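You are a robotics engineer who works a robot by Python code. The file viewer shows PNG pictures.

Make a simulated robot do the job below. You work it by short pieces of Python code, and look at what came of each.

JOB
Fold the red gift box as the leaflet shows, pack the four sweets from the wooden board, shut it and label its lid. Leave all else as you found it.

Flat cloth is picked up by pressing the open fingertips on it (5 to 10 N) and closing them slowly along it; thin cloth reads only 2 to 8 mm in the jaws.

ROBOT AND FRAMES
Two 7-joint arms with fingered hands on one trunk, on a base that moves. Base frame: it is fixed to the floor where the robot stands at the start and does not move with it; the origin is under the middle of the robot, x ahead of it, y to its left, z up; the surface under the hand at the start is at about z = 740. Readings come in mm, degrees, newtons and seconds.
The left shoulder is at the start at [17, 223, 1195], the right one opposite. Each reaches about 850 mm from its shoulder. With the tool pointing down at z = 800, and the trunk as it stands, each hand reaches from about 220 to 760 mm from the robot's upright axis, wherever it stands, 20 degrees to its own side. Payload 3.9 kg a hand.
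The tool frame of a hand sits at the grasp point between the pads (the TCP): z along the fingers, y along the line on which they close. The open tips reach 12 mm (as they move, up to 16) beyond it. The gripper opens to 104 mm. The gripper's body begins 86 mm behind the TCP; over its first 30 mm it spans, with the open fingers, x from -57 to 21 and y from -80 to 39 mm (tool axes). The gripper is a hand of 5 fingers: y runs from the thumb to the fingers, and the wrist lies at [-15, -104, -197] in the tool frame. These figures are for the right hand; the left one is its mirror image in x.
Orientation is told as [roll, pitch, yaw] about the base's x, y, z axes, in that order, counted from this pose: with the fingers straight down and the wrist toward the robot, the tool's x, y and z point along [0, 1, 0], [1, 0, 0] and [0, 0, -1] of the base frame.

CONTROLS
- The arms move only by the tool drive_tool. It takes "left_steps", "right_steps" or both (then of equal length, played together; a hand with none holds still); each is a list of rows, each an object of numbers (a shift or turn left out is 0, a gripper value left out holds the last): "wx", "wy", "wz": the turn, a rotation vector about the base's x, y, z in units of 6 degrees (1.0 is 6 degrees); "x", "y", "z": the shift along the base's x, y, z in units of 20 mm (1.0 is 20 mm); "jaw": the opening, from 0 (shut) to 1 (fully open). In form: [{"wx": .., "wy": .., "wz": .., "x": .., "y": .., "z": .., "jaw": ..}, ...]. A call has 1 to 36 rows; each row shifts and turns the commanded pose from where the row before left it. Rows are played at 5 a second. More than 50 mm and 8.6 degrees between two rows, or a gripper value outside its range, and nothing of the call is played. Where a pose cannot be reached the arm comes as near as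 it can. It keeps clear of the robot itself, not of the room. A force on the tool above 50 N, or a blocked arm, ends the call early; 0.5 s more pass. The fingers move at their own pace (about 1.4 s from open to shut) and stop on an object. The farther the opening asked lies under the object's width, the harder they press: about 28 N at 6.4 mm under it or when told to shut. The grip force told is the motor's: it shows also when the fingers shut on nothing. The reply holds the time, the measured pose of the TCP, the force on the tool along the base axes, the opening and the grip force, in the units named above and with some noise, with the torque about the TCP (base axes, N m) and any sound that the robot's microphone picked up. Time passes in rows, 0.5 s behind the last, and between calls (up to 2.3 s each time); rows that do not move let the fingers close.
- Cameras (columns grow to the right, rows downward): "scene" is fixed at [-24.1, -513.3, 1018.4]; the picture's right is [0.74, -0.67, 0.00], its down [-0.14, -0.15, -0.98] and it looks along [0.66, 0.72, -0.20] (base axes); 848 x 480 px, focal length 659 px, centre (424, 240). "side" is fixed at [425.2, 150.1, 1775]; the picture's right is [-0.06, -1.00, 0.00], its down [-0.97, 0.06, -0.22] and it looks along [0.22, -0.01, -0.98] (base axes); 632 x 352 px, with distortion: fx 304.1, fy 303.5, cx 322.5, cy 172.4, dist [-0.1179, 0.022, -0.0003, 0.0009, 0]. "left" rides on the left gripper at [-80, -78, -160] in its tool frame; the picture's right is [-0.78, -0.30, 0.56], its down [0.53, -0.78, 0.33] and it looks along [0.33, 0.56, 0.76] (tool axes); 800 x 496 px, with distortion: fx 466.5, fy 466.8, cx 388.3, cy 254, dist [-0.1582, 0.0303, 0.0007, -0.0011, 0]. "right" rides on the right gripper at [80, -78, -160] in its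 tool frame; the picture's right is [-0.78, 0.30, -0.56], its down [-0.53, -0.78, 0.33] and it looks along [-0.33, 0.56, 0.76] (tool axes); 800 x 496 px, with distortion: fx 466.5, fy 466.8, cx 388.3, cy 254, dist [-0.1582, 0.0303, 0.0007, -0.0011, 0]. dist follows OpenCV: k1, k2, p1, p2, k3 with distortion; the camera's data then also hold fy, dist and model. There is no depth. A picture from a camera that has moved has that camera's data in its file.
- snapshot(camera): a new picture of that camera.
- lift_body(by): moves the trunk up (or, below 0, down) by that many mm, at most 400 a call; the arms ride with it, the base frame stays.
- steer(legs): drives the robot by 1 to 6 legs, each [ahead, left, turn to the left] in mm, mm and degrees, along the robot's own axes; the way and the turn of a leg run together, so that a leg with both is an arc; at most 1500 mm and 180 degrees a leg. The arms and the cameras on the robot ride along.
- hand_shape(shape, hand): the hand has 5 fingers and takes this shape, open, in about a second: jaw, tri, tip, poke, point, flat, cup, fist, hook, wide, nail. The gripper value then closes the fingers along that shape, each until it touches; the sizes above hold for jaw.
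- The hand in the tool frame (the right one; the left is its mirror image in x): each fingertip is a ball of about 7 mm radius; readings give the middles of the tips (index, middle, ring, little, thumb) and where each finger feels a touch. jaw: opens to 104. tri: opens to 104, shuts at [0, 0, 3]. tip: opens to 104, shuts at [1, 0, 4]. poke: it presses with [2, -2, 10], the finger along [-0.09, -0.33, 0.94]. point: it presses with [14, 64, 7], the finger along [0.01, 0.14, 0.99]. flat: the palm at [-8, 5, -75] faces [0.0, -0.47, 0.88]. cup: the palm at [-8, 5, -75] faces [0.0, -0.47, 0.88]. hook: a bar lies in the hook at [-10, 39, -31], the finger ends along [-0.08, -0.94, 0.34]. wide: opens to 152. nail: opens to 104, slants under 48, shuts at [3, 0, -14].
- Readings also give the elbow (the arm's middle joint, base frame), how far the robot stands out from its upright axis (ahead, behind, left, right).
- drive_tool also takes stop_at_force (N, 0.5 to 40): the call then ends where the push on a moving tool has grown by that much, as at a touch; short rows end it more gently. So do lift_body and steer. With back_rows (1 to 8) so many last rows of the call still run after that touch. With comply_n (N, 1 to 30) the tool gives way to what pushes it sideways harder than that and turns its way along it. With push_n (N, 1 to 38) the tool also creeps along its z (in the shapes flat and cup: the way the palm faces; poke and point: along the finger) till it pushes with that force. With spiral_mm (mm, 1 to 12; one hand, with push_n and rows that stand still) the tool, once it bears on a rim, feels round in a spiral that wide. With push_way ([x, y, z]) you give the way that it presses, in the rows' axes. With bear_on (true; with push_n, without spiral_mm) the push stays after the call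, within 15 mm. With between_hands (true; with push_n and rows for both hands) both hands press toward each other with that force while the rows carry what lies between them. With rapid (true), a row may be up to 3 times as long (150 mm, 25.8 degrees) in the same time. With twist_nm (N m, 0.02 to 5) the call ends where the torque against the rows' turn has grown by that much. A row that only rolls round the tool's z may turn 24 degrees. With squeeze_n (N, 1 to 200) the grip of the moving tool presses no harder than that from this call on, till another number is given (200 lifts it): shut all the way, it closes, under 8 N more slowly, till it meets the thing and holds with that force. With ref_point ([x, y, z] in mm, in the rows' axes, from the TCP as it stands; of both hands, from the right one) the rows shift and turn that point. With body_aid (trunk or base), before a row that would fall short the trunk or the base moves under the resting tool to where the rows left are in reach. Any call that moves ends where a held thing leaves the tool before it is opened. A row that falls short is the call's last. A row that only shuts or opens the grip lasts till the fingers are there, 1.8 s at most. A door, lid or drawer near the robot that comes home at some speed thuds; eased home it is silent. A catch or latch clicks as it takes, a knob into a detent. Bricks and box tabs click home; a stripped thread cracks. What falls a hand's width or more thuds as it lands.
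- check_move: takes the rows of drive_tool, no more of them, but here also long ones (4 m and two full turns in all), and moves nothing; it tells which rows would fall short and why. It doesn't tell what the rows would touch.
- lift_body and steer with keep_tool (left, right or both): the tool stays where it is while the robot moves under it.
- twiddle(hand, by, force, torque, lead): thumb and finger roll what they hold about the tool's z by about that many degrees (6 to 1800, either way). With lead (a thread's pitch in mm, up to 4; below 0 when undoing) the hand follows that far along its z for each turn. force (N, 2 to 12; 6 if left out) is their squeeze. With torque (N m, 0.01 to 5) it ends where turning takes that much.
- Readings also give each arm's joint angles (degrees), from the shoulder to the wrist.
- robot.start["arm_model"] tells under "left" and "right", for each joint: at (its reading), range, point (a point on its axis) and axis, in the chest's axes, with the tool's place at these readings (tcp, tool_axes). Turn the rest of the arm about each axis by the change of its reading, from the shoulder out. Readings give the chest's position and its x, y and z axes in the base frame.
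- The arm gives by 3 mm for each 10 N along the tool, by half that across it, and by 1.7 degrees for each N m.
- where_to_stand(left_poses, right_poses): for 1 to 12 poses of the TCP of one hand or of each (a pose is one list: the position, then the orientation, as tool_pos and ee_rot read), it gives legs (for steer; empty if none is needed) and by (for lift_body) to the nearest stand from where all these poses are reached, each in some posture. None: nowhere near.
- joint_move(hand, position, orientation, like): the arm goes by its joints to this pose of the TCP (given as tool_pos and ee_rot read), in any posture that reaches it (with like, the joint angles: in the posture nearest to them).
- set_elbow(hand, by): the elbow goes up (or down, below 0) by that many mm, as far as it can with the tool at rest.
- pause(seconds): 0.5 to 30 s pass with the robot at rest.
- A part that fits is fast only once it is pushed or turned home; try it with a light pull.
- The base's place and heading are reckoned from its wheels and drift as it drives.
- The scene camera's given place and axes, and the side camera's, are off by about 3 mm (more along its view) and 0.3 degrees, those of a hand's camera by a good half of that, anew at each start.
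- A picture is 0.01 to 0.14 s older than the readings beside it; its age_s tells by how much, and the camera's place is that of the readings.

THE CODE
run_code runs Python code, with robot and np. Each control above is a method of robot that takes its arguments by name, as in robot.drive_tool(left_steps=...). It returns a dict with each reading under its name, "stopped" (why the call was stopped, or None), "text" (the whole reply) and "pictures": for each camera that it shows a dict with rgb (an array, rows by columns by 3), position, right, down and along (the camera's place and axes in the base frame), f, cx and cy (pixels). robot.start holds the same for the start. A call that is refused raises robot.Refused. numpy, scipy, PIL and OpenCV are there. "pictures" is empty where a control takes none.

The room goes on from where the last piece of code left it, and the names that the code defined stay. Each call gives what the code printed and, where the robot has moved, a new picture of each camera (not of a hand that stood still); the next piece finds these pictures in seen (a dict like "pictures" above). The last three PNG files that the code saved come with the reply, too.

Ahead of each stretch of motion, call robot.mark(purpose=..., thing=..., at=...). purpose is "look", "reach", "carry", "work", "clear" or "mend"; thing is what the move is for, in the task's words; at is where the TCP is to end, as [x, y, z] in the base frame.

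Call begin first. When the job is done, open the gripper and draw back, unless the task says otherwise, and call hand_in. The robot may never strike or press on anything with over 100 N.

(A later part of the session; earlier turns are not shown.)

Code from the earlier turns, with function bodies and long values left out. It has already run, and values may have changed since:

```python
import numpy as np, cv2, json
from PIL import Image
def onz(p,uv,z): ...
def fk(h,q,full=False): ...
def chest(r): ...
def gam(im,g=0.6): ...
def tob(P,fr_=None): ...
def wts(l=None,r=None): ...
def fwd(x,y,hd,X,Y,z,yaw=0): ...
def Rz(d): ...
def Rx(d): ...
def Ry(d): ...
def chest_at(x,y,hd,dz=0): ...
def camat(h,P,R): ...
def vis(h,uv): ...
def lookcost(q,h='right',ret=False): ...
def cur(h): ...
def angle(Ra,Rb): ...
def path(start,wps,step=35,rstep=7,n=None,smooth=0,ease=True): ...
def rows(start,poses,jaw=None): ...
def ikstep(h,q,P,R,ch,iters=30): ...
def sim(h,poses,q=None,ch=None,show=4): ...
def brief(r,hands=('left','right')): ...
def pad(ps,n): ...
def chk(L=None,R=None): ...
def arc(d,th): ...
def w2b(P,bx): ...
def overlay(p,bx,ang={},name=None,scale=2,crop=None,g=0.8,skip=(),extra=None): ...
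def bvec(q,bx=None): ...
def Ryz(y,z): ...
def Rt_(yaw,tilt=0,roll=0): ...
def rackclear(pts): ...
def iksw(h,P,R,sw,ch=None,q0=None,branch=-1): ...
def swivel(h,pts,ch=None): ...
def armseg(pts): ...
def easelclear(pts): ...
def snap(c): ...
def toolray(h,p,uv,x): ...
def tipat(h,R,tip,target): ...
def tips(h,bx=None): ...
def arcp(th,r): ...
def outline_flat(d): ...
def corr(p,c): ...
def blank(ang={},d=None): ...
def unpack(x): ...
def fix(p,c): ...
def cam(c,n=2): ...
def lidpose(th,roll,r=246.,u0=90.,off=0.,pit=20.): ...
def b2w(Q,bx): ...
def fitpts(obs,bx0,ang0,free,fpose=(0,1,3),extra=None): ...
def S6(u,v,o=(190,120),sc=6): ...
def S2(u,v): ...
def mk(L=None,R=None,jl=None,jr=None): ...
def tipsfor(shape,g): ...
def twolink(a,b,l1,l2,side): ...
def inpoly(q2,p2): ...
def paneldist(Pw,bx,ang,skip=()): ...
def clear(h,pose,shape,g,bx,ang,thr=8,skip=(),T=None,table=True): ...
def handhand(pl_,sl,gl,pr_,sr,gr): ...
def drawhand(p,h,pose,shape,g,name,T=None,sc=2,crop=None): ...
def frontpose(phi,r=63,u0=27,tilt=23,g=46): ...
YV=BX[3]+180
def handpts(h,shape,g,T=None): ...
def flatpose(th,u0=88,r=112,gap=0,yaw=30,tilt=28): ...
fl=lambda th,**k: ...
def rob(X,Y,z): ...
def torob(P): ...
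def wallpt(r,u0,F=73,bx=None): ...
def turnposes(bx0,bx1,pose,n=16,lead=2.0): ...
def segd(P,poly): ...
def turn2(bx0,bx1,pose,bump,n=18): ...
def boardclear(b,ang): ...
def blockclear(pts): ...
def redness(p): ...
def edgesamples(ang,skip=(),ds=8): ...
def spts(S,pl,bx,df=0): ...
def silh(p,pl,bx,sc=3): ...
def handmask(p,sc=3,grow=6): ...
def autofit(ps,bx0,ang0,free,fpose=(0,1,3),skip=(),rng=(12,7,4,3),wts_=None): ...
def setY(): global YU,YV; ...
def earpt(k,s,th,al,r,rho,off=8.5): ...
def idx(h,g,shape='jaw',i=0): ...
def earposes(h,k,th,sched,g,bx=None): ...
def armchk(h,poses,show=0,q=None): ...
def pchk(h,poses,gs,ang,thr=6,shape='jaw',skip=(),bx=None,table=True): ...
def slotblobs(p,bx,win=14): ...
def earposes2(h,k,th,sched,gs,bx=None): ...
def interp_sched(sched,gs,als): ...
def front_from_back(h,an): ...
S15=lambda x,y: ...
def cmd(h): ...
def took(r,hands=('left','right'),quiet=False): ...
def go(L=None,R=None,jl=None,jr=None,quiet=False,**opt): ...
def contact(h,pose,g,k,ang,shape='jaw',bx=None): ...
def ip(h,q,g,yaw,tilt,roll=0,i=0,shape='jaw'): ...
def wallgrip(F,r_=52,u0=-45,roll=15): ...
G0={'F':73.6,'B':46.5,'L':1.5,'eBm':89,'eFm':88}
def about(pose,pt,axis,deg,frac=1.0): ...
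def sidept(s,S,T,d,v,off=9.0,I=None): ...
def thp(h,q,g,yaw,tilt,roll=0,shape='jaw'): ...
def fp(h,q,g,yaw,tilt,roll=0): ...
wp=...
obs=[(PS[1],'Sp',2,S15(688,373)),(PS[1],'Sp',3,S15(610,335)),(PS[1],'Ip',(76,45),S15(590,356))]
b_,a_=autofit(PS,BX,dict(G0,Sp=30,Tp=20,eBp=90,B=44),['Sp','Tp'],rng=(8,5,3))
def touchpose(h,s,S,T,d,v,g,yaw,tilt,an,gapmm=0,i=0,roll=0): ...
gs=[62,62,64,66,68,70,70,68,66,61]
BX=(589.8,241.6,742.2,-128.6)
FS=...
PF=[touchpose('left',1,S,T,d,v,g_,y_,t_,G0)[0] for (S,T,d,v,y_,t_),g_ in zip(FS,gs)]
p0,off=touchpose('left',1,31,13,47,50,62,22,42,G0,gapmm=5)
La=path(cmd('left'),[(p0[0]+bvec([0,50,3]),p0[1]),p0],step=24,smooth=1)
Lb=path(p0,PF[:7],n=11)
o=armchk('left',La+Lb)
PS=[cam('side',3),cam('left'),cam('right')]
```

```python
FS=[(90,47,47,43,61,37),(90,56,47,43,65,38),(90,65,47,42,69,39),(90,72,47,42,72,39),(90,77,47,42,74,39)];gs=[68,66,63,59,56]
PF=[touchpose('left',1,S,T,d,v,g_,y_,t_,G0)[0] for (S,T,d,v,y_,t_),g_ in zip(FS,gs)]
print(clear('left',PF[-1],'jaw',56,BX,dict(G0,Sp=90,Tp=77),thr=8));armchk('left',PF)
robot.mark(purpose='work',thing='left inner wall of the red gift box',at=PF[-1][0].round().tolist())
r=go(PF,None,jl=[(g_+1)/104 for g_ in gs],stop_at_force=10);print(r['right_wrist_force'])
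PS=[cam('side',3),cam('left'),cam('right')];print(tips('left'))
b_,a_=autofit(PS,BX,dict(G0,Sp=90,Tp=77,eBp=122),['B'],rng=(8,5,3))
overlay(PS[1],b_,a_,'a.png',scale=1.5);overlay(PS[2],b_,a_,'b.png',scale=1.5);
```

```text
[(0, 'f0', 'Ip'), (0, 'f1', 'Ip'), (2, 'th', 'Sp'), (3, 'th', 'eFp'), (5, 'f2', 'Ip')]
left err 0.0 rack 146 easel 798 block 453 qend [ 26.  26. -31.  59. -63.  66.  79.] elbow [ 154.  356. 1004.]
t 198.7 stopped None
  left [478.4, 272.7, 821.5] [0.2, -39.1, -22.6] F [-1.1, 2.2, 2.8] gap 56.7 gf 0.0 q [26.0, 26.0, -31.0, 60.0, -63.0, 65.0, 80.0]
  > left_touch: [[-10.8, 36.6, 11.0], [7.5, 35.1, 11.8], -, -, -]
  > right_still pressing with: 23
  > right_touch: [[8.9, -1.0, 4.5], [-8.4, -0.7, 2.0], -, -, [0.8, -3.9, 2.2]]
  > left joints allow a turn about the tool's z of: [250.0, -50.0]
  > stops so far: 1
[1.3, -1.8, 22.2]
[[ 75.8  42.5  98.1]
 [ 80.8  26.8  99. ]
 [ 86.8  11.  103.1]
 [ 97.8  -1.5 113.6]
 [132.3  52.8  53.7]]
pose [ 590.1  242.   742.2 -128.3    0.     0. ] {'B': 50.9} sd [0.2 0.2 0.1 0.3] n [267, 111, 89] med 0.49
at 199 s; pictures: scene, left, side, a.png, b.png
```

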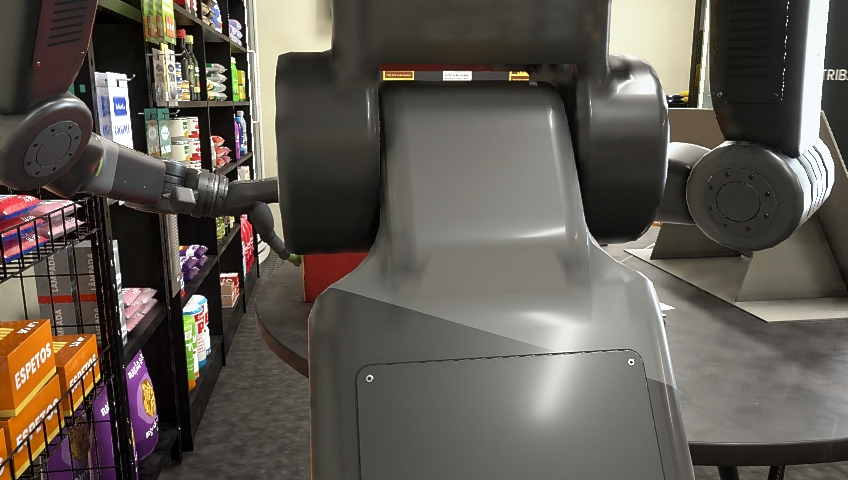

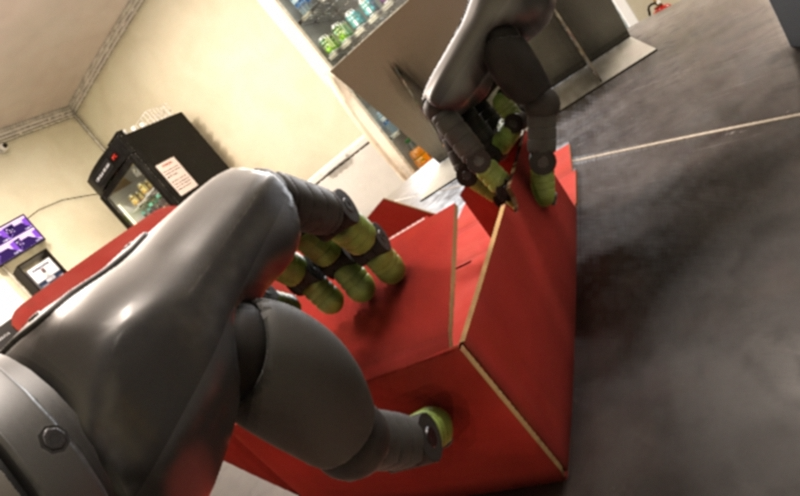

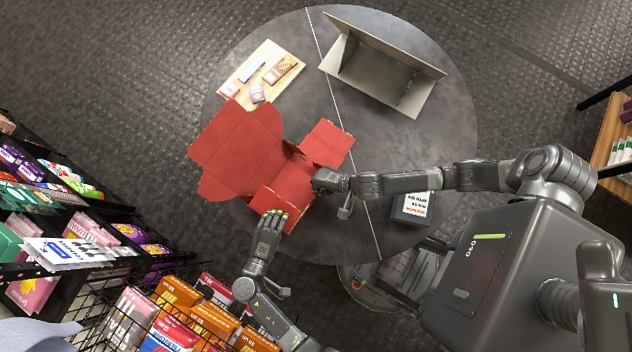

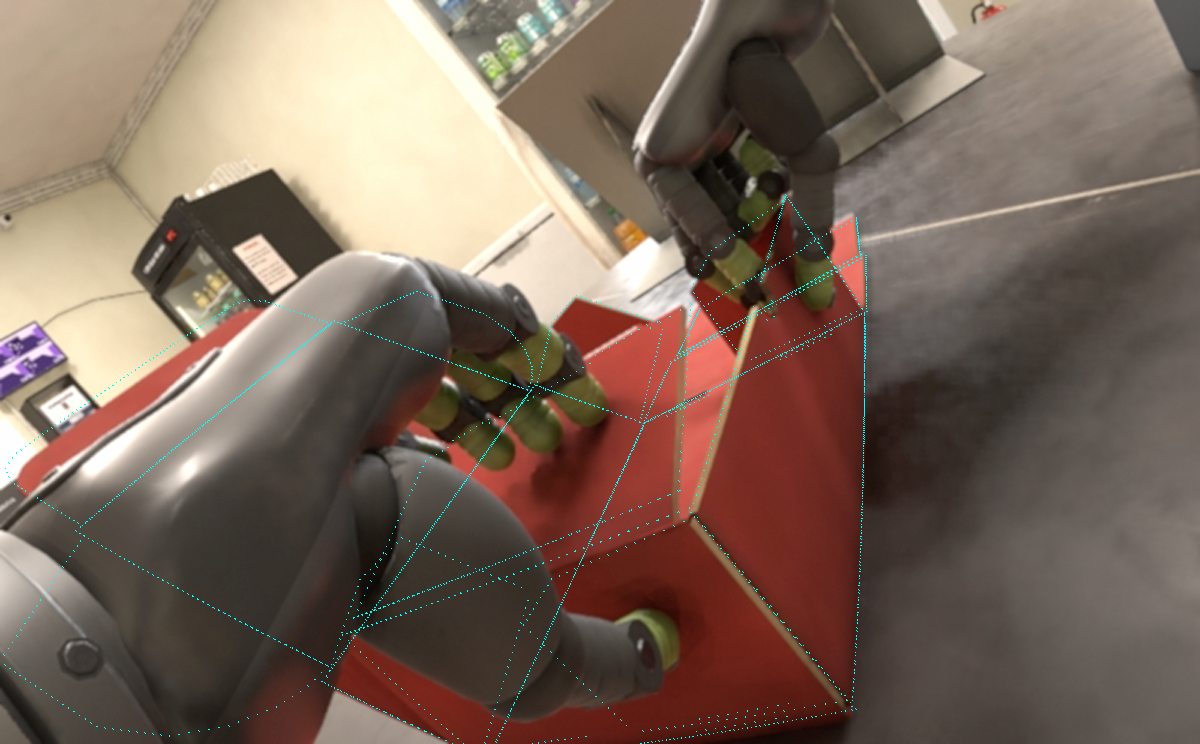

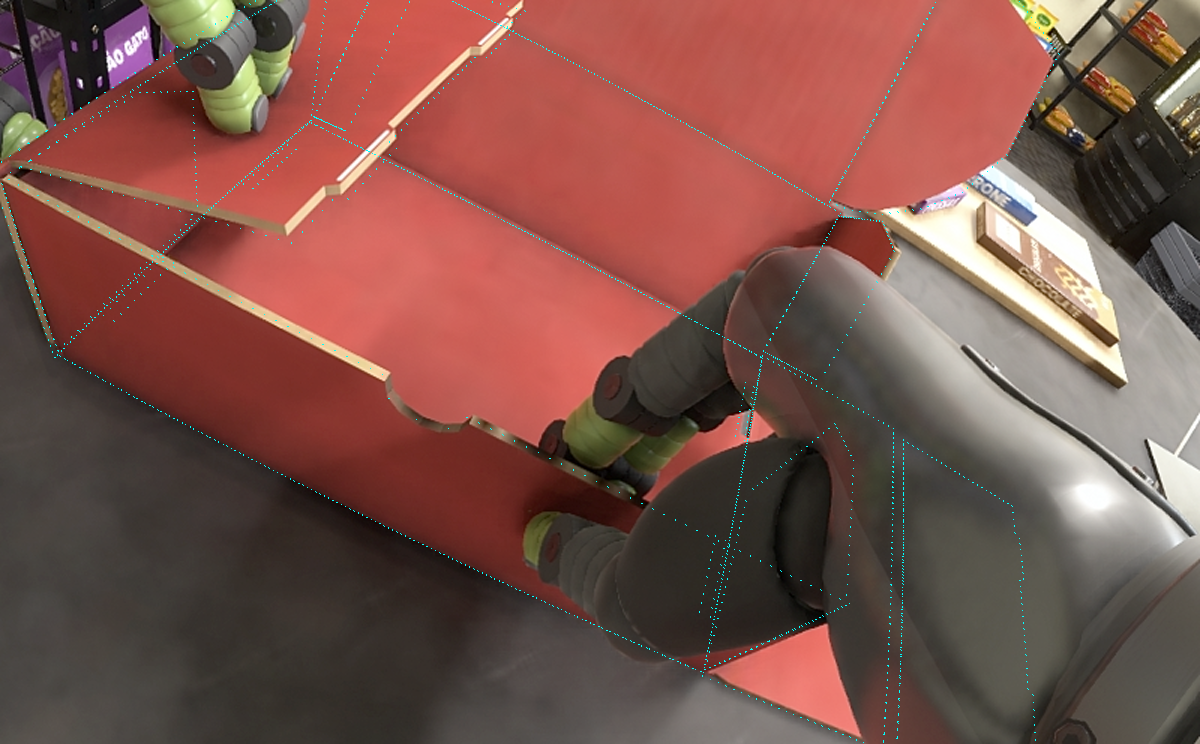

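```python
BX=(590.0,241.9,742.2,-128.4);setY();G0.update(B=51,Sp=90,Tp=77,eBp=120,F=86,eBm=89.5,eFm=88)
def eargrip(B,roll,r_=44,rho=48,al=89.5): return (b2w(earpt('B',-1,B,al,r_,rho,0),BX),Rt_(YV+90,0,-roll))
for B_,ro in ((51,-12),(51,-6),(51,0),(70,12),(89,26),(89,32),(89,38)):
    p=eargrip(B_,ro);print(B_,ro,w2b(p[0],BX).round(),w2b(p[0]+p[1]@np.array([0,0,-100]),BX).round(),clear('right',p,'tri',30,BX,dict(G0,B=B_),thr=20)[:6])
Pr,Rr0=cur('right');EG=eargrip(51,-8)
wp=[(Pr+bvec([-4,0,42]),Rr0),(b2w([-85,35,128],BX),Rt_(YV+35,3,8)),(b2w([-118,-40,135],BX),Rt_(YV+80,0,6)),(EG[0]+bvec([0,-3,45]),EG[1])]
Ra=[cmd('right')]*2+path(cur('right'),wp,step=30,rstep=8,smooth=1);Rb=path(Ra[-1],[EG],n=4)
pchk('right',(Ra+Rb)[2:],42,G0,thr=10,shape='tri');print([handhand(cur('left'),'jaw',56,p,'tri',42)[0] for p in Ra])
o=armchk('right',Ra+Rb+[eargrip(70,11),eargrip(89,30)],3);chk(None,Ra+Rb)
```

```text
51 -12 [-120.  -69.   64.] [-120.  -90.  162.] [(7, 'f2', 'eBm'), (14, 'f0', 'eBm'), (14, 'f1', 'eBm'), (14, 'th', 'eBm'), (15, 'f3', 'L'), (17, 'f3', 'eBm')]
51 -6 [-120.  -69.   64.] [-120.  -80.  164.] [(7, 'f2', 'eBm'), (14, 'f0', 'eBm'), (14, 'f1', 'eBm'), (14, 'th', 'eBm'), (19, 'f3', 'eBm')]
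51 0 [-120.  -69.   64.] [-120.  -69.  164.] [(8, 'f2', 'eBm'), (14, 'f0', 'eBm'), (14, 'f1', 'eBm'), (14, 'th', 'eBm')]
70 12 [-120.  -49.   58.] [-120.  -28.  156.] [(7, 'f2', 'eBm'), (14, 'f0', 'eBm'), (14, 'f1', 'eBm'), (14, 'th', 'eBm'), (19, 'f3', 'eBm'), (20, 'f3', 'L')]
89 26 [-120.  -32.   45.] [-120.   12.  135.] [(7, 'f2', 'eBm'), (14, 'f0', 'eBm'), (14, 'f1', 'eBm'), (14, 'th', 'eBm'), (15, 'f3', 'L'), (17, 'f3', 'eBm')]
89 32 [-120.  -32.   45.] [-120.   21.  130.] [(7, 'f2', 'eBm'), (14, 'f0', 'eBm'), (14, 'f1', 'eBm'), (14, 'th', 'eBm'), (19, 'f3', 'eBm')]
89 38 [-120.  -32.   45.] [-120.   30.  124.] [(8, 'f2', 'eBm'), (14, 'f0', 'eBm'), (14, 'f1', 'eBm'), (14, 'th', 'eBm')]
  right 1 [-53.  73.  91.] [(9, 'th', 'F')]
  right 17 [-120.  -69.   64.] [(7, 'f2', 'eBm')]
[105, 105, 104, 105, 108, 113, 120, 127, 131, 136, 141, 146, 152, 158, 162, 166]
right 0 [  5.  12. -36. 100.  -7. -56.  49.] err 0 0 elbow [ 576. -286.  945.]
right 3 [  7.  13. -35. 108.  -4. -64.  47.] err 0 0 elbow [ 588. -283.  948.]
right 6 [ 20.  25. -38. 105.  25. -63.  25.] err 0 0 elbow [ 675. -263.  986.]
right 9 [ 33.  30. -43.  93.  54. -60.  -5.] err 0 0 elbow [ 726. -231. 1030.]
right 12 [ 46.  26. -46.  71.  76. -68. -42.] err 0 0 elbow [ 738. -176. 1065.]
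right 15 [ 63.   8. -47.  21.  84. -79. -84.] err 0 0 elbow [ 696.  -63. 1127.]
right 18 [ 64.   3. -46.   6.  85. -74. -94.] err 4 1 elbow [ 672.  -41. 1135.]
right 21 [  70.   -4.  -35.    2.  100.  -69. -151.] err 226 38 elbow [ 648.  -13. 1168.]
right err 225.7 rack 604 easel 140 block 119 qend [  70.   -4.  -35.    2.  100.  -69. -151.] elbow [ 318. -189. 1168.]
check: right hand would fall short: row 20 (row 20: joint 4 at its end (1 is at the shoulder); short by 9.0 mm and 0.0 degrees; the last pose is in reach with the trunk moved by -150.0 mm; with body_aid the robot looks for a place from which the rows are in reach)
right fingertips at the last pose, as now bent (base frame): [[719.0, 212.0, 796.0], [730.0, 227.0, 796.0], [750.0, 241.0, 862.0], [759.0, 250.0, 864.0], [732.0, 212.0, 798.0]]
at 199 s; pictures: scene, side
```

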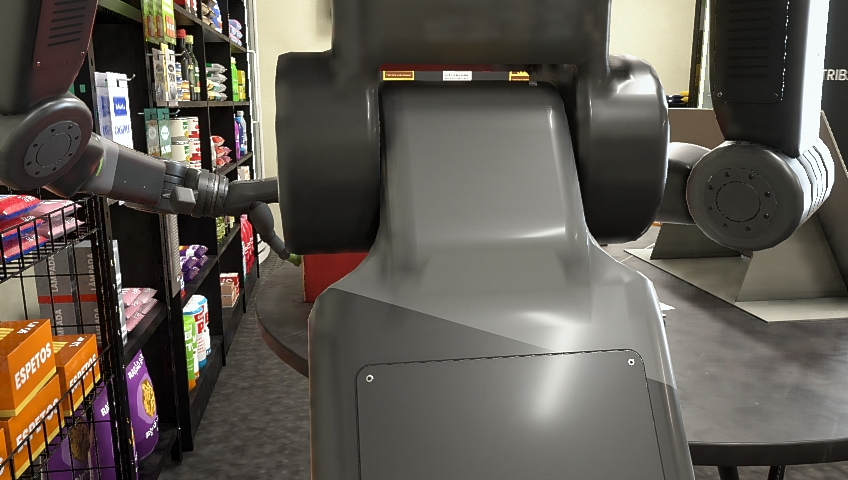

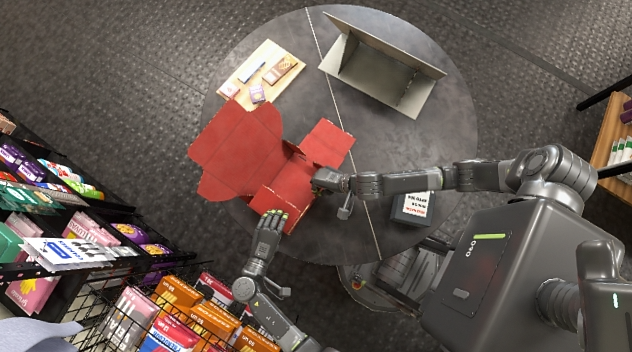

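```python
def eargrip(B,roll,yaw=88,r_=42,rho=52,al=89.5): return (b2w(earpt('B',-1,B,al,r_,rho,0),BX),Rt_(YV+yaw,0,-roll))
for r0,r1,yw in ((8,42,86),(12,46,88)):
    EG=eargrip(51,r0,yw)
    wp=[(Pr+bvec([-4,0,44]),Rr0),(b2w([-85,40,128],BX),Rt_(YV+35,5,5)),(b2w([-118,-30,130],BX),Rt_(YV+78,0,-r0)),(EG[0]+bvec([0,8,45]),EG[1])]
    Ra=[cmd('right')]*2+path(cur('right'),wp,step=30,rstep=8,smooth=1);Rb=path(Ra[-1],[EG],n=4)
    Rc=[eargrip(51+38*f,r0+(r1-r0)*f,yw) for f in np.linspace(0.1,1,8)]
    pchk('right',(Ra+Rb)[2:],42,G0,thr=9,shape='tri');print(clear('right',Rc[-1],'tri',2,BX,dict(G0,B=89),thr=20,skip=('eBm',))[:5])
    o=armchk('right',Ra+Rb+Rc,4);chk(None,Ra+Rb+Rc)
```

```text
right 17 [-120.  -65.   65.] [(8, 'f2', 'eBm')]
[(10, 'th', 'eFm'), (15, 'thbase', 'eFm'), (19, 'palm', 'eFm')]
right 0 [  5.  12. -36. 100.  -7. -56.  49.] err 0 0 elbow [ 576. -286.  945.]
right 4 [ 10.  17. -36. 109.   3. -64.  42.] err 0 0 elbow [ 614. -279.  956.]
right 8 [ 26.  29. -42. 103.  35. -60.  11.] err 0 0 elbow [ 707. -256. 1009.]
right 12 [ 40.  32. -50.  87.  63. -57. -31.] err 0 0 elbow [ 746. -217. 1055.]
right 16 [ 48.  25. -51.  63.  78. -61. -66.] err 0 0 elbow [ 737. -164. 1071.]
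right 20 [ 45.  23. -52.  60.  77. -55. -71.] err 0 0 elbow [ 726. -166. 1057.]
right 24 [ 34.  30. -53.  79.  60. -38. -63.] err 0 0 elbow [ 728. -230. 1032.]
right 27 [ 25.  31. -51.  84.  41. -26. -59.] err 0 0 elbow [ 709. -266. 1010.]
right err 0.1 rack 604 easel 132 block 119 qend [ 25.  31. -51.  84.  41. -26. -59.] elbow [ 140. -379. 1010.]
check: every row is in reach
right fingertips at the last pose, as now bent (base frame): [[696.0, 185.0, 769.0], [704.0, 193.0, 782.0], [686.0, 163.0, 843.0], [690.0, 167.0, 854.0], [707.0, 180.0, 776.0]]
  right 17 [-120.  -65.   65.] [(8, 'f2', 'eBm')]
[(10, 'th', 'eFm'), (13, 'palm', 'eFm'), (15, 'thbase', 'eFm')]
right 0 [  5.  12. -36. 100.  -7. -56.  49.] err 0 0 elbow [ 576. -286.  945.]
right 4 [ 10.  17. -36. 109.   4. -64.  41.] err 0 0 elbow [ 615. -279.  957.]
right 8 [ 26.  30. -42. 103.  36. -60.  10.] err 0 0 elbow [ 709. -256. 1011.]
right 12 [ 40.  32. -50.  88.  60. -56. -31.] err 0 0 elbow [ 747. -221. 1055.]
right 16 [ 47.  26. -53.  67.  78. -58. -67.] err 0 0 elbow [ 741. -174. 1070.]
right 20 [ 44.  25. -53.  63.  77. -52. -73.] err 0 0 elbow [ 729. -176. 1055.]
right 24 [ 33.  31. -54.  80.  59. -35. -66.] err 0 0 elbow [ 728. -238. 1031.]
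right 27 [ 24.  31. -51.  84.  41. -22. -63.] err 0 0 elbow [ 707. -273. 1007.]
right err 0.1 rack 604 easel 130 block 119 qend [ 24.  31. -51.  84.  41. -22. -63.] elbow [ 134. -381. 1007.]
check: every row is in reach
right fingertips at the last pose, as now bent (base frame): [[697.0, 185.0, 768.0], [704.0, 193.0, 783.0], [684.0, 159.0, 841.0], [688.0, 162.0, 853.0], [707.0, 180.0, 776.0]]
at 199 s; pictures: scene, side
```

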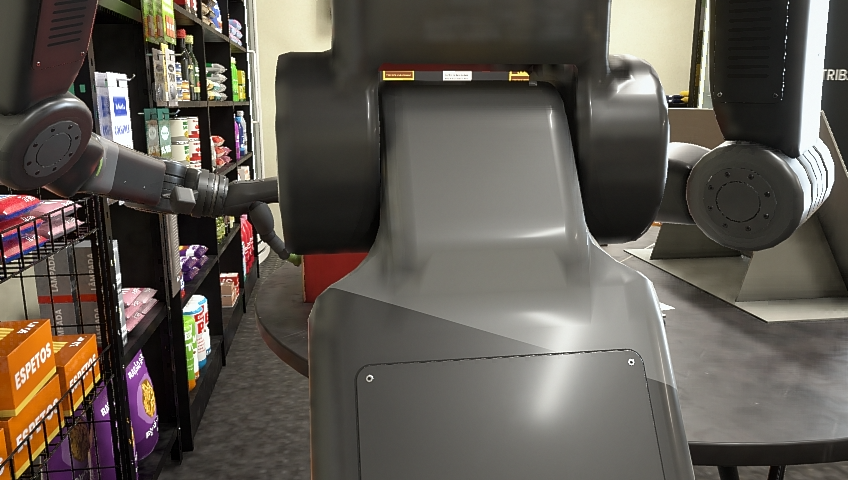

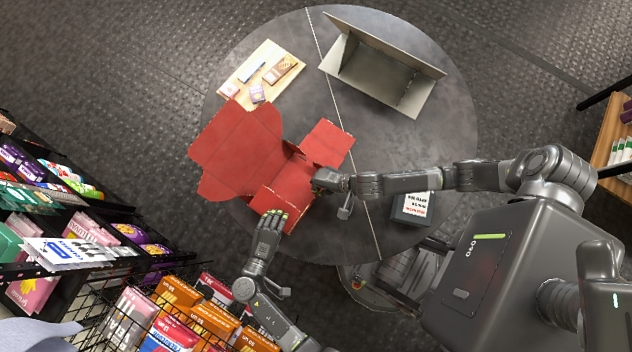

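```python
EG=eargrip(51,7,87)
wp=[(Pr+bvec([-4,0,44]),Rr0),(b2w([-85,40,128],BX),Rt_(YV+35,5,5)),(b2w([-118,-30,130],BX),Rt_(YV+78,0,-7)),(EG[0]+bvec([0,8,48]),EG[1])]
Ra=[(Pr,Rr0)]*3+path(cur('right'),wp,step=30,rstep=8,smooth=1)
robot.mark(purpose='reach',thing='back right ear of the red gift box',at=EG[0].round().tolist())
r=go(None,Ra,jr=[None,0.42]+[0.42]*(len(Ra)-2));print(r['left_wrist_force'])
PS=[cam('side',3),cam('left'),cam('right')]
b_,a_=autofit(PS,BX,G0,['B','F'],rng=(12,8,5,3));print(tips('left',b_))
overlay(PS[1],b_,a_,'a.png',scale=1.5);overlay(PS[2],b_,a_,'b.png',scale=1.5);
```

```text
t 203.7 stopped None
  right [721.7, 206.8, 849.0] [-7.5, 0.9, 138.2] F [0.5, -0.1, 0.2] gap 44.1 gf 0.1 q [47.0, 25.0, -49.0, 66.0, 76.0, -64.0, -64.0]
  > left_touch: [-, [6.3, 34.7, 12.7], -, -, -]
  > right joints allow a turn about the tool's z of: [210.0, -50.0]
  > stops so far: 1
[-1.5, 1.0, 3.4]
pose [ 589.   243.   742.2 -128.7    0.     0. ] {'B': 50.5, 'F': 85.5} sd [0.3 0.3 0.1 0.2 0.3] n [290, 123, 118] med 0.64
[[ 74.8  39.2  98.1]
 [ 79.3  24.1  98. ]
 [ 85.7   8.4 102.3]
 [ 96.7  -4.2 112.7]
 [131.2  50.5  53.1]]
at 204 s; pictures: scene, right, side, a.png, b.png
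```

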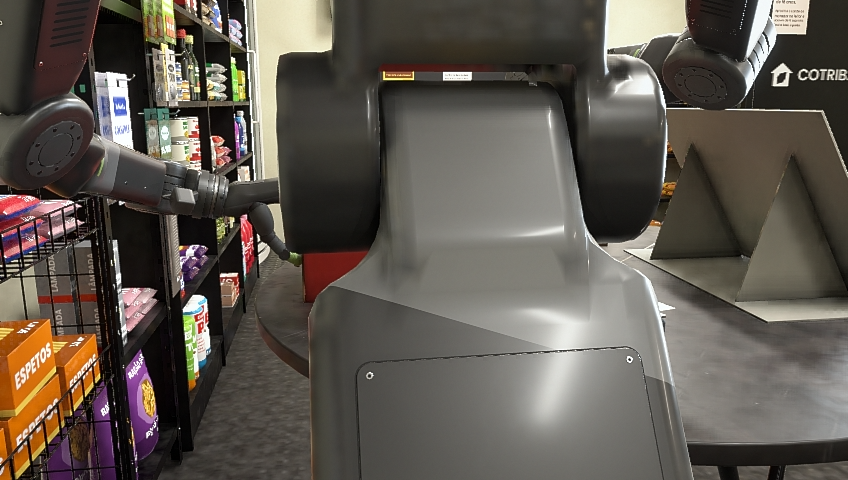

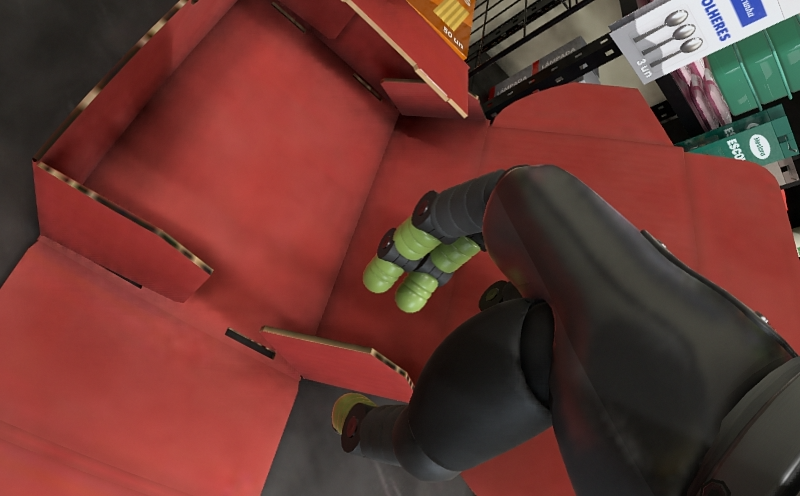

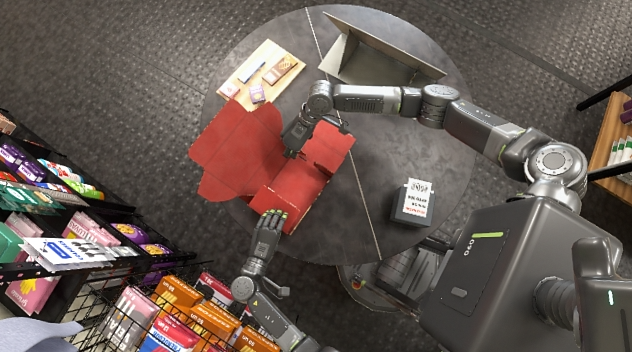

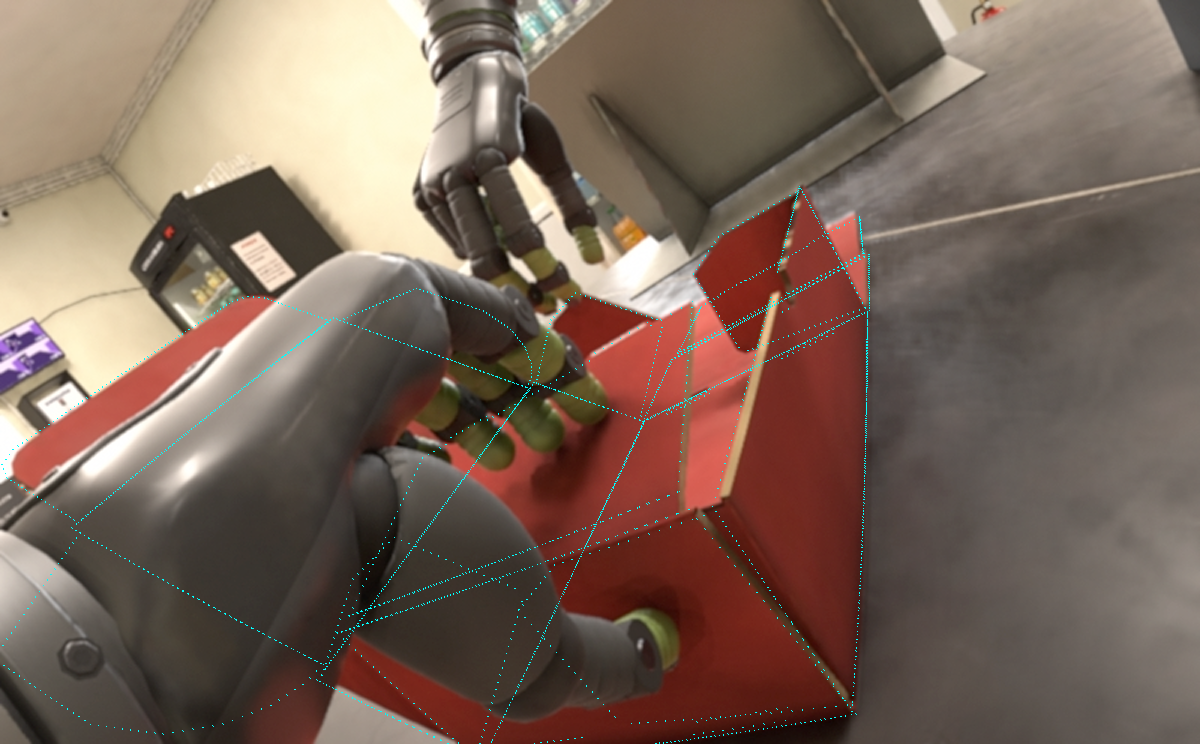

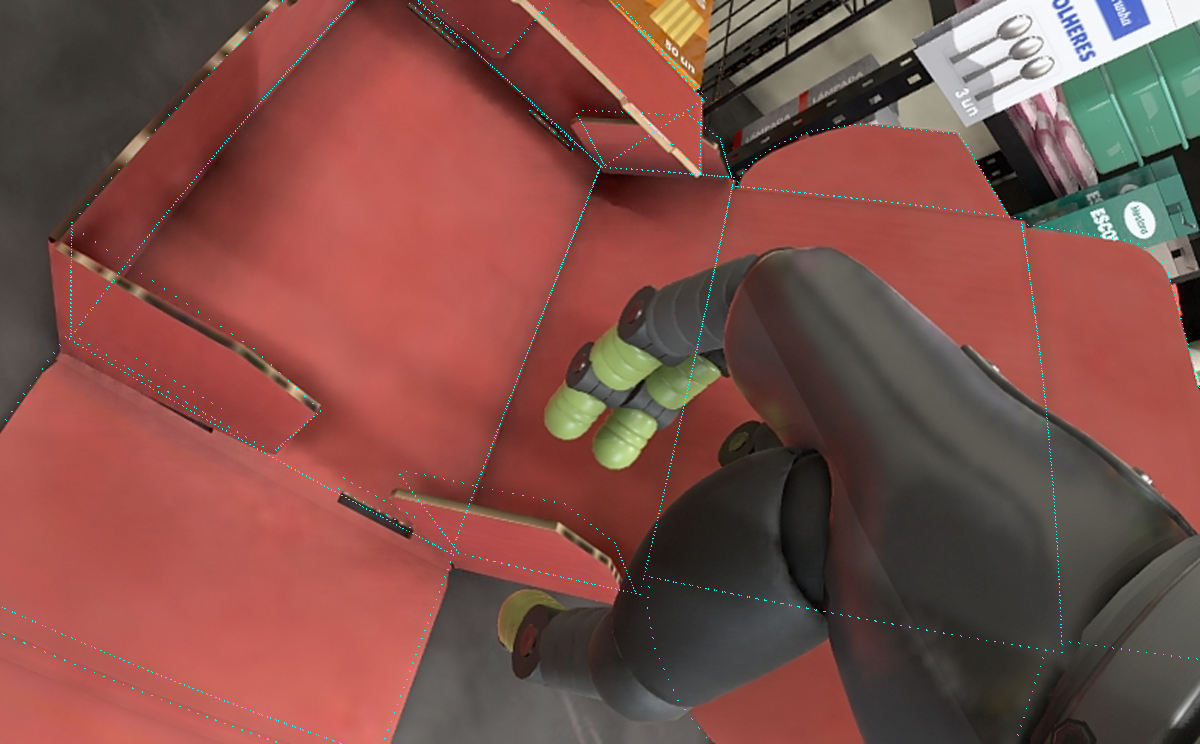

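```python
BX=(589.5,242.6,742.2,-128.6);setY();G0.update(F=85.5,B=50.5)
for p in PS:
    for k,c in slotblobs(p,BX).items(): print(k,c.round(1),(w2b(onz(p,c,742.2),BX)-blank({})[0][k].mean(0)).round(1))
off=bvec([-4,0,0]);EG=eargrip(50.5,7,87);EG=(EG[0]+off,EG[1])
r=go(None,path(cmd('right'),[EG],n=5),jr=[0.42,0.42,0.35,0.2,0.0],quiet=True)
r=go(None,[cmd('right')],jr=0.0);print(r['left_wrist_force'],tips('right'))
PS=[cam('side',3),cam('left'),cam('right')]
b_,a_=autofit(PS,BX,G0,['B','F'],rng=(8,5,3))
```

```text
slotp1 [278.1 220.4] [-11.2 -21.1   0. ]
slotp-1 [264.2 218.7] [11.9 20.3  0. ]
slotm1 [314.7 163.6] [-11.1 -35.3   0. ]
slotm-1 [301.9 157.8] [-2.2 -0.8  0. ]
slotm-1 [460.5 254.8] [-24.8  -4.1   0. ]
slotm-1 [250.2 343.6] [-4.1 -1.5  0. ]
t 206.2 stopped None
  right [725.6, 218.8, 806.8] [-7.4, 0.0, 138.7] F [-0.6, -0.2, 0.6] gap 0.0 gf 25.6 q [47.0, 20.0, -48.0, 54.0, 78.0, -61.0, -74.0]
  > left_mean force: [-0.85, 0.46, 2.77]
  > left_touch: [[-7.2, 32.8, 9.7], [7.2, 34.8, 12.6], -, -, -]
  > right_mean force: [-0.28, -0.09, -0.03]
  > right_touch: [[7.2, -2.3, 5.4], [-8.2, -0.1, 4.3], -, -, [0.3, -4.9, 2.3]]
  > right joints allow a turn about the tool's z of: [190.0, -30.0]
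  > stops so far: 1
[-0.9, 1.0, 3.4] [[-117.3  -57.1   58.8]
 [-116.   -75.4   60.8]
 [-128.8  -84.7  121.7]
 [-130.9  -93.9  130.8]
 [-131.4  -66.7   61.9]]
pose [ 590.2  241.7  742.2 -128.5    0.     0. ] {'B': 50.9, 'F': 85.3} sd [0.4 0.3 0.1 0.1 0.3] n [289, 125, 73] med 0.53
at 206 s; pictures: scene, right, side
```

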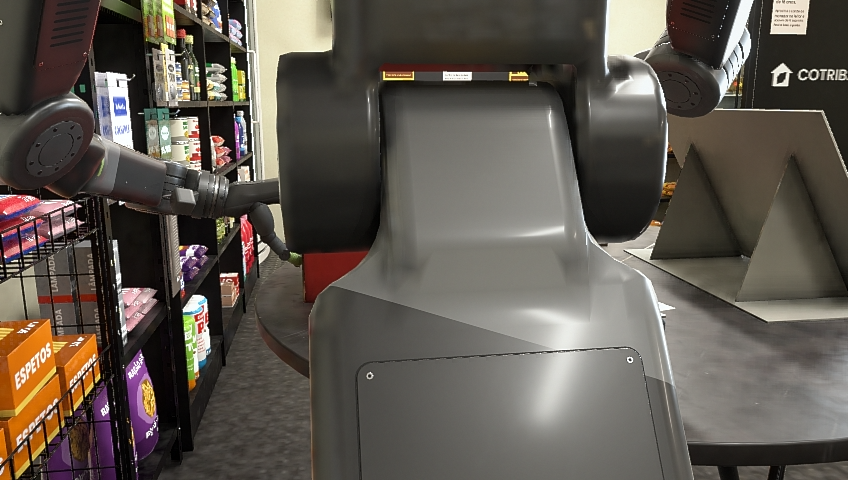

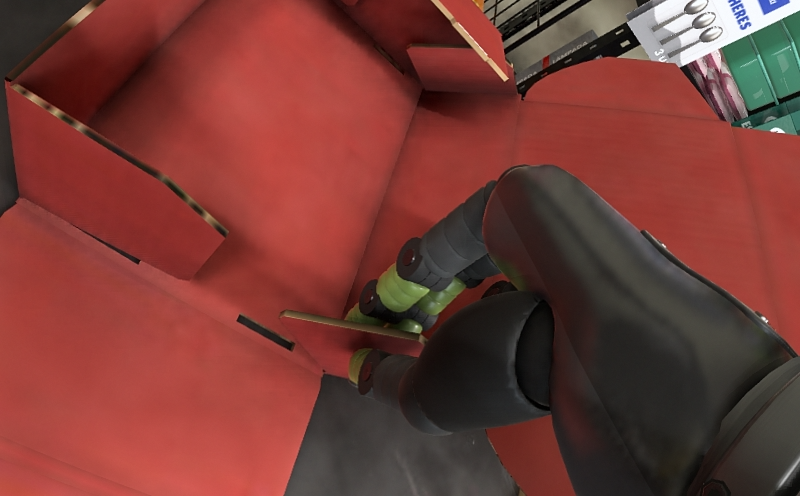

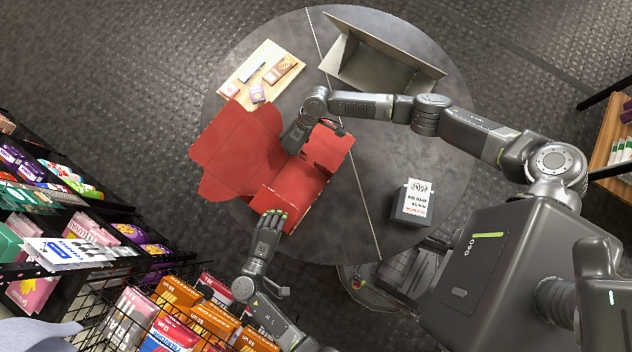

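```python
hp=b2w([0,-79.8,-1],BX);ax=bvec([1,0,0]);P,R=cur('right')
Ra=[about((P,R),hp,ax,-d) for d in (2,6,11,16,21,26,30,34,37,38)]
print(w2b(Ra[-1][0],BX).round(1),clear('right',Ra[-1],'tri',2,BX,dict(G0,B=89),thr=20,skip=('eBm',))[:5]);armchk('right',Ra)
robot.mark(purpose='work',thing='back wall of the red gift box',at=Ra[-1][0].round().tolist())
r=go(None,Ra,stop_at_force=10);print(r['left_wrist_force'],r['right_moment'],tips('right'))
PS=[cam('side',3),cam('left'),cam('right')]
b_,a_=autofit(PS,BX,dict(G0,B=88,eBp=92),['B','L','F'],rng=(12,8,5,3))
overlay(PS[1],b_,a_,'a.png',scale=1.5);overlay(PS[2],b_,a_,'b.png',scale=1.5);
```

```text
[-121.2  -28.8   42.4] [(12, 'palm', 'eFm'), (13, 'th', 'eFm'), (16, 'thbase', 'eFm')]
right err 0.1 rack 718 easel 144 block 149 qend [ 22.  31. -48.  84.  45. -23. -68.] elbow [ 129. -378. 1001.]
t 208.9 stopped None
  right [702.4, 188.0, 784.3] [-45.0, -1.9, 139.1] F [-1.0, -0.3, 1.4] gap 0.0 gf 27.5 q [22.0, 31.0, -49.0, 84.0, 46.0, -22.0, -67.0]
  > left_touch: [[-6.8, 33.6, 10.0], [6.5, 33.6, 13.4], -, -, -]
  > right_touch: [[8.4, -1.1, 4.0], [-8.7, -1.9, 3.8], -, -, [0.1, -4.5, 1.8]]
  > right joints allow a turn about the tool's z of: [70.0, -220.0]
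  > stops so far: 1
[-0.5, 1.7, 3.0] [-0.02, 0.05, 0.01] [[-118.5  -25.3   34.8]
 [-118.8  -37.5   45.1]
 [-128.4    0.2  105.7]
 [-128.9   -4.   117.1]
 [-130.   -28.9   39.8]]
pose [ 590.8  240.7  742.2 -129.4    0.     0. ] {'B': 84.5, 'L': 1.2, 'F': 80.2} sd [0.3 0.3 0.1 0.5 0.8 0.3] n [233, 177, 64] med 0.73
at 209 s; pictures: scene, right, side, a.png, b.png
```

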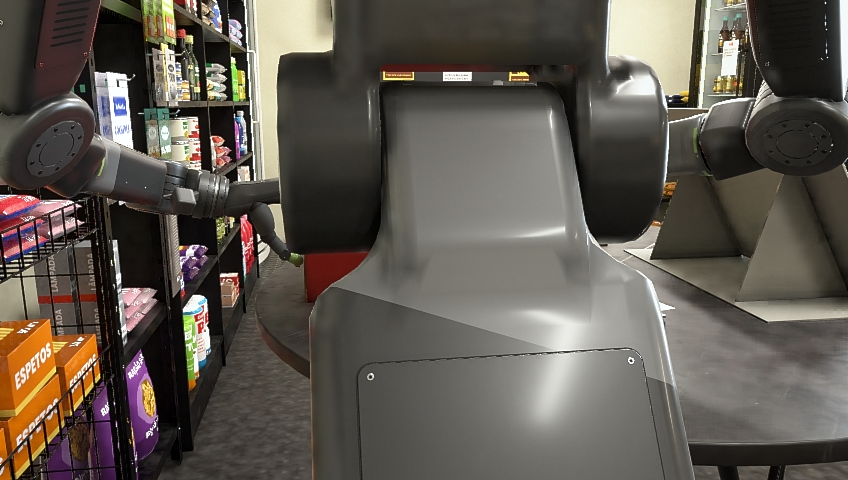

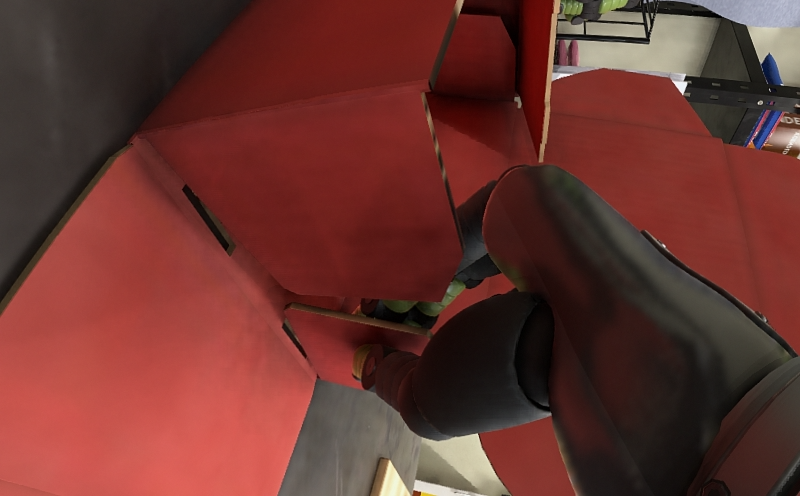

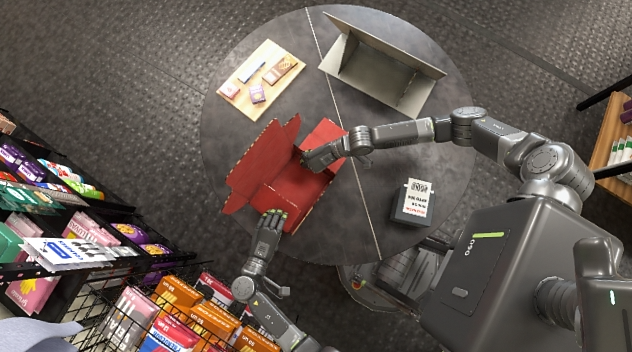

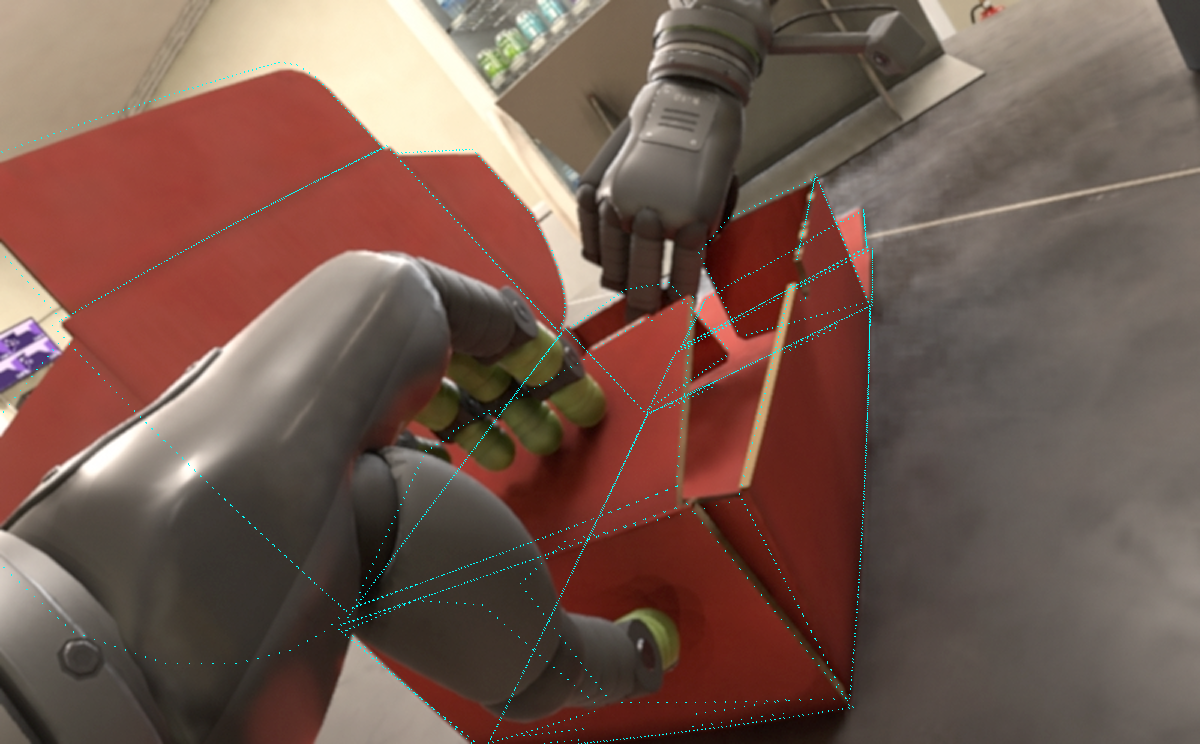

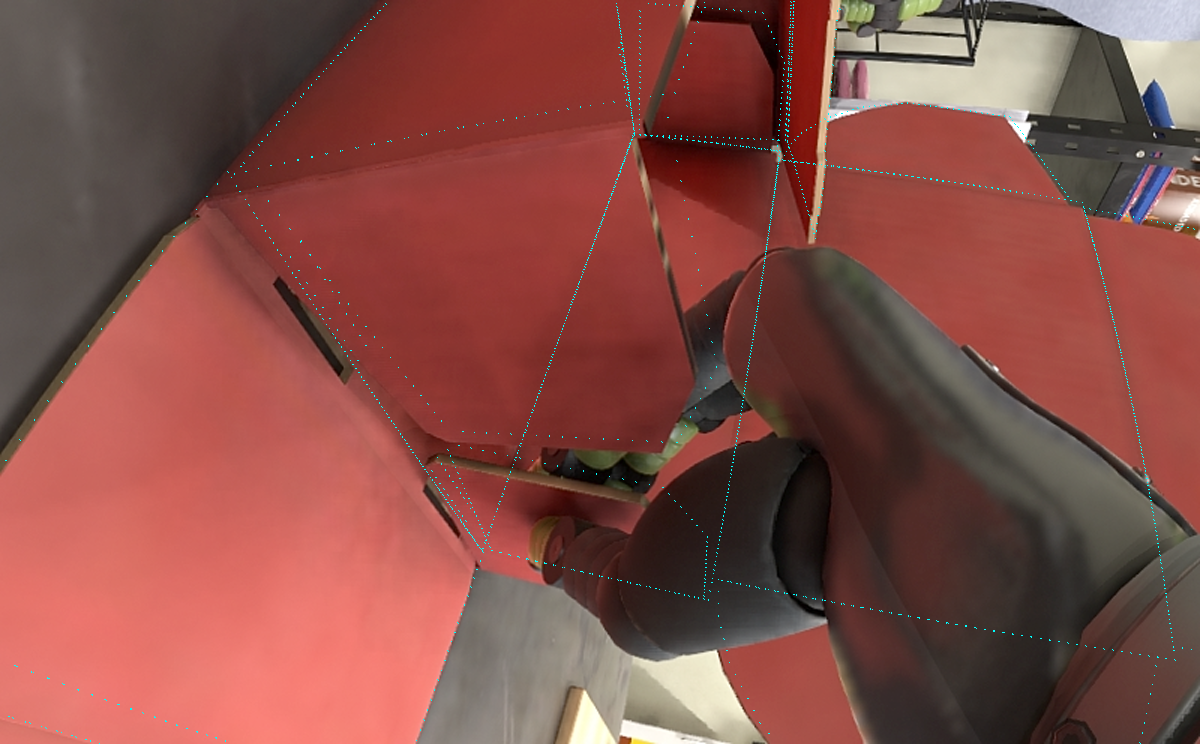

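```python
BX=(590.3,241.2,742.2,-129.1);setY();G0.update(F=80,B=85,L=1,eBp=92)
print(tips('left'))
def rollpose(h,Th,wt,yaw,vt,d=40,ut=129.8):
    s=1 if h=='left' else -1;T=np.radians(min(Th,90+(Th-90)*0.5,104) if Th>90 else Th);t=np.radians(Th)
    Ic=np.array([120.5-6.5*np.sin(T),80+6.5*np.cos(T)]);f=Ic+d*np.array([-np.sin(t),np.cos(t)])+8.4*np.array([np.cos(t),np.sin(t)])
    du=(ut-f[0])/np.sin(np.radians(yaw));dw=f[1]-wt;g=np.hypot(du,dw)-14.6;tilt=np.degrees(np.arctan2(dw,du))
    return thp(h,[s*ut,vt,wt],g,yaw,tilt),g,tilt
SR=[(84,53,75,51),(93,52,78,50),(103,51,81,48),(114,50,84,46),(125,49,87,44),(135,48,89,43)]
RP=[rollpose('left',*x) for x in SR]
for x,(p,g_,t_) in zip(SR,RP):
    an=dict(G0,Sp=90,Tp=min(x[0],90+(x[0]-90)*.5,104));an['Ip']=x[0]-an['Tp'];print(x[0],round(g_),round(t_),w2b(p[0]+tipsfor('jaw',g_)[:3]*[-1,1,1]@p[1].T,BX).round().tolist(),clear('left',p,'jaw',g_,BX,an,thr=6)[:5])
La=[x[0] for x in RP];armchk('left',La,2);chk(La,None)
robot.mark(purpose='work',thing='left inner wall of the red gift box',at=La[-1][0].round().tolist())
r=go(La,None,jl=[(x[1]+1)/104 for x in RP],stop_at_force=12);print(r['right_wrist_force'],tips('left'))
PS=[cam('side',3),cam('left'),cam('right')]
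an=dict(G0,Sp=90,Tp=104,Ip=31);b_,a_=autofit(PS,BX,an,['B','L','F'],rng=(8,5,3))
overlay(PS[1],b_,a_,'a.png',scale=1.5);Image.fromarray(gam(PS[2]['rgb'],0.6)[:200,350:650]).resize((1200,800),Image.BICUBIC).save('b.png')
```

```text
[[ 75.9  39.3  98.1]
 [ 80.9  24.1  97. ]
 [ 86.8   9.3 101.7]
 [ 97.9  -3.1 112.2]
 [131.9  51.9  52.6]]
84 55 35 [[73.0, 42.0, 93.0], [77.0, 26.0, 92.0], [83.0, 10.0, 96.0]] [(-1, 'f0', 'Ip'), (-1, 'f1', 'Ip'), (1, 'th', 'Sp'), (2, 'th', 'eFp'), (4, 'f2', 'Ip')]
93 52 31 [[72.0, 44.0, 85.0], [75.0, 27.0, 85.0], [80.0, 11.0, 89.0]] [(-1, 'f0', 'Ip'), (-1, 'f1', 'Ip'), (1, 'th', 'Sp'), (2, 'th', 'eFp'), (3, 'f2', 'Ip')]
103 49 26 [[72.0, 45.0, 78.0], [74.0, 28.0, 77.0], [78.0, 12.0, 81.0]] [(-1, 'f1', 'Ip'), (0, 'f0', 'Ip'), (1, 'th', 'Sp'), (2, 'f2', 'Ip'), (2, 'th', 'eFp')]
114 45 20 [[73.0, 46.0, 69.0], [75.0, 29.0, 69.0], [77.0, 13.0, 73.0]] [(-1, 'f1', 'Ip'), (0, 'f0', 'Ip'), (1, 'th', 'Sp'), (2, 'f2', 'Ip'), (2, 'th', 'eFp')]
125 40 14 [[76.0, 47.0, 62.0], [77.0, 30.0, 61.0], [78.0, 14.0, 65.0]] [(-1, 'f1', 'Ip'), (0, 'f0', 'Ip'), (1, 'th', 'Sp'), (2, 'f2', 'Ip'), (2, 'th', 'eFp')]
135 36 9 [[80.0, 48.0, 55.0], [80.0, 31.0, 55.0], [80.0, 15.0, 59.0]] [(-1, 'f1', 'Ip'), (0, 'f0', 'Ip'), (1, 'th', 'Sp'), (2, 'f2', 'Ip'), (2, 'th', 'eFp')]
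left 0 [ 27.  26. -33.  60. -66.  65.  82.] err 0 0 elbow [ 106.  158. 1009.]
left 2 [ 33.  27. -40.  60. -73.  66.  87.] err 0 0 elbow [ 120.  178. 1024.]
left 4 [ 39.  26. -48.  60. -82.  68.  93.] err 0 0 elbow [ 138.  195. 1040.]
left 5 [ 41.  26. -51.  61. -86.  68.  96.] err 0 0 elbow [ 144.  200. 1046.]
left err 0.0 rack 158 easel 735 block 455 qend [ 41.  26. -51.  61. -86.  68.  96.] elbow [ 217.  349. 1046.]
check: every row is in reach
left fingertips at the last pose, as now bent (base frame): [[507.0, 247.0, 798.0], [516.0, 260.0, 798.0], [527.0, 272.0, 802.0], [536.0, 285.0, 815.0], [453.0, 295.0, 788.0]]
t 210.7 stopped stopped in row 6 (left hand): the held thing left the tool; the commanded pose is now the measured one
  left [483.8, 274.5, 799.5] [-0.2, -12.3, -36.7] F [0.3, 0.2, 0.5] gap 40.0 gf 5.1 q [40.0, 26.0, -50.0, 61.0, -84.0, 68.0, 94.0]
  > left_touch: [[-6.3, 23.5, 8.3], [14.4, 24.9, 10.4], -, -, [0.0, -20.5, 3.6]]
  > right_touch: [[7.6, -1.0, 4.7], [-9.5, -0.8, 3.1], -, -, [0.1, -4.3, 2.1]]
  > left joints allow a turn about the tool's z of: [360.0, -50.0]
  > stops so far: 1
  > stopped in row 6 (left hand): the held thing left the tool; the commanded pose is now the measured one
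[-0.2, -0.2, -0.1] [[ 76.2  46.4  58.7]
 [ 75.8  29.3  58.5]
 [ 76.4  13.4  63.8]
 [ 83.3  -2.1  75.6]
 [128.1  41.9  48.9]]
pose [ 589.8  239.7  742.2 -129.4    0.     0. ] {'B': 85.3, 'L': 2.0, 'F': 84.4} sd [0.2 0.2 0.1 0.6 0.9 0.4] n [309, 149, 79] med 0.74
at 211 s; pictures: scene, left, side, a.png, b.png
```

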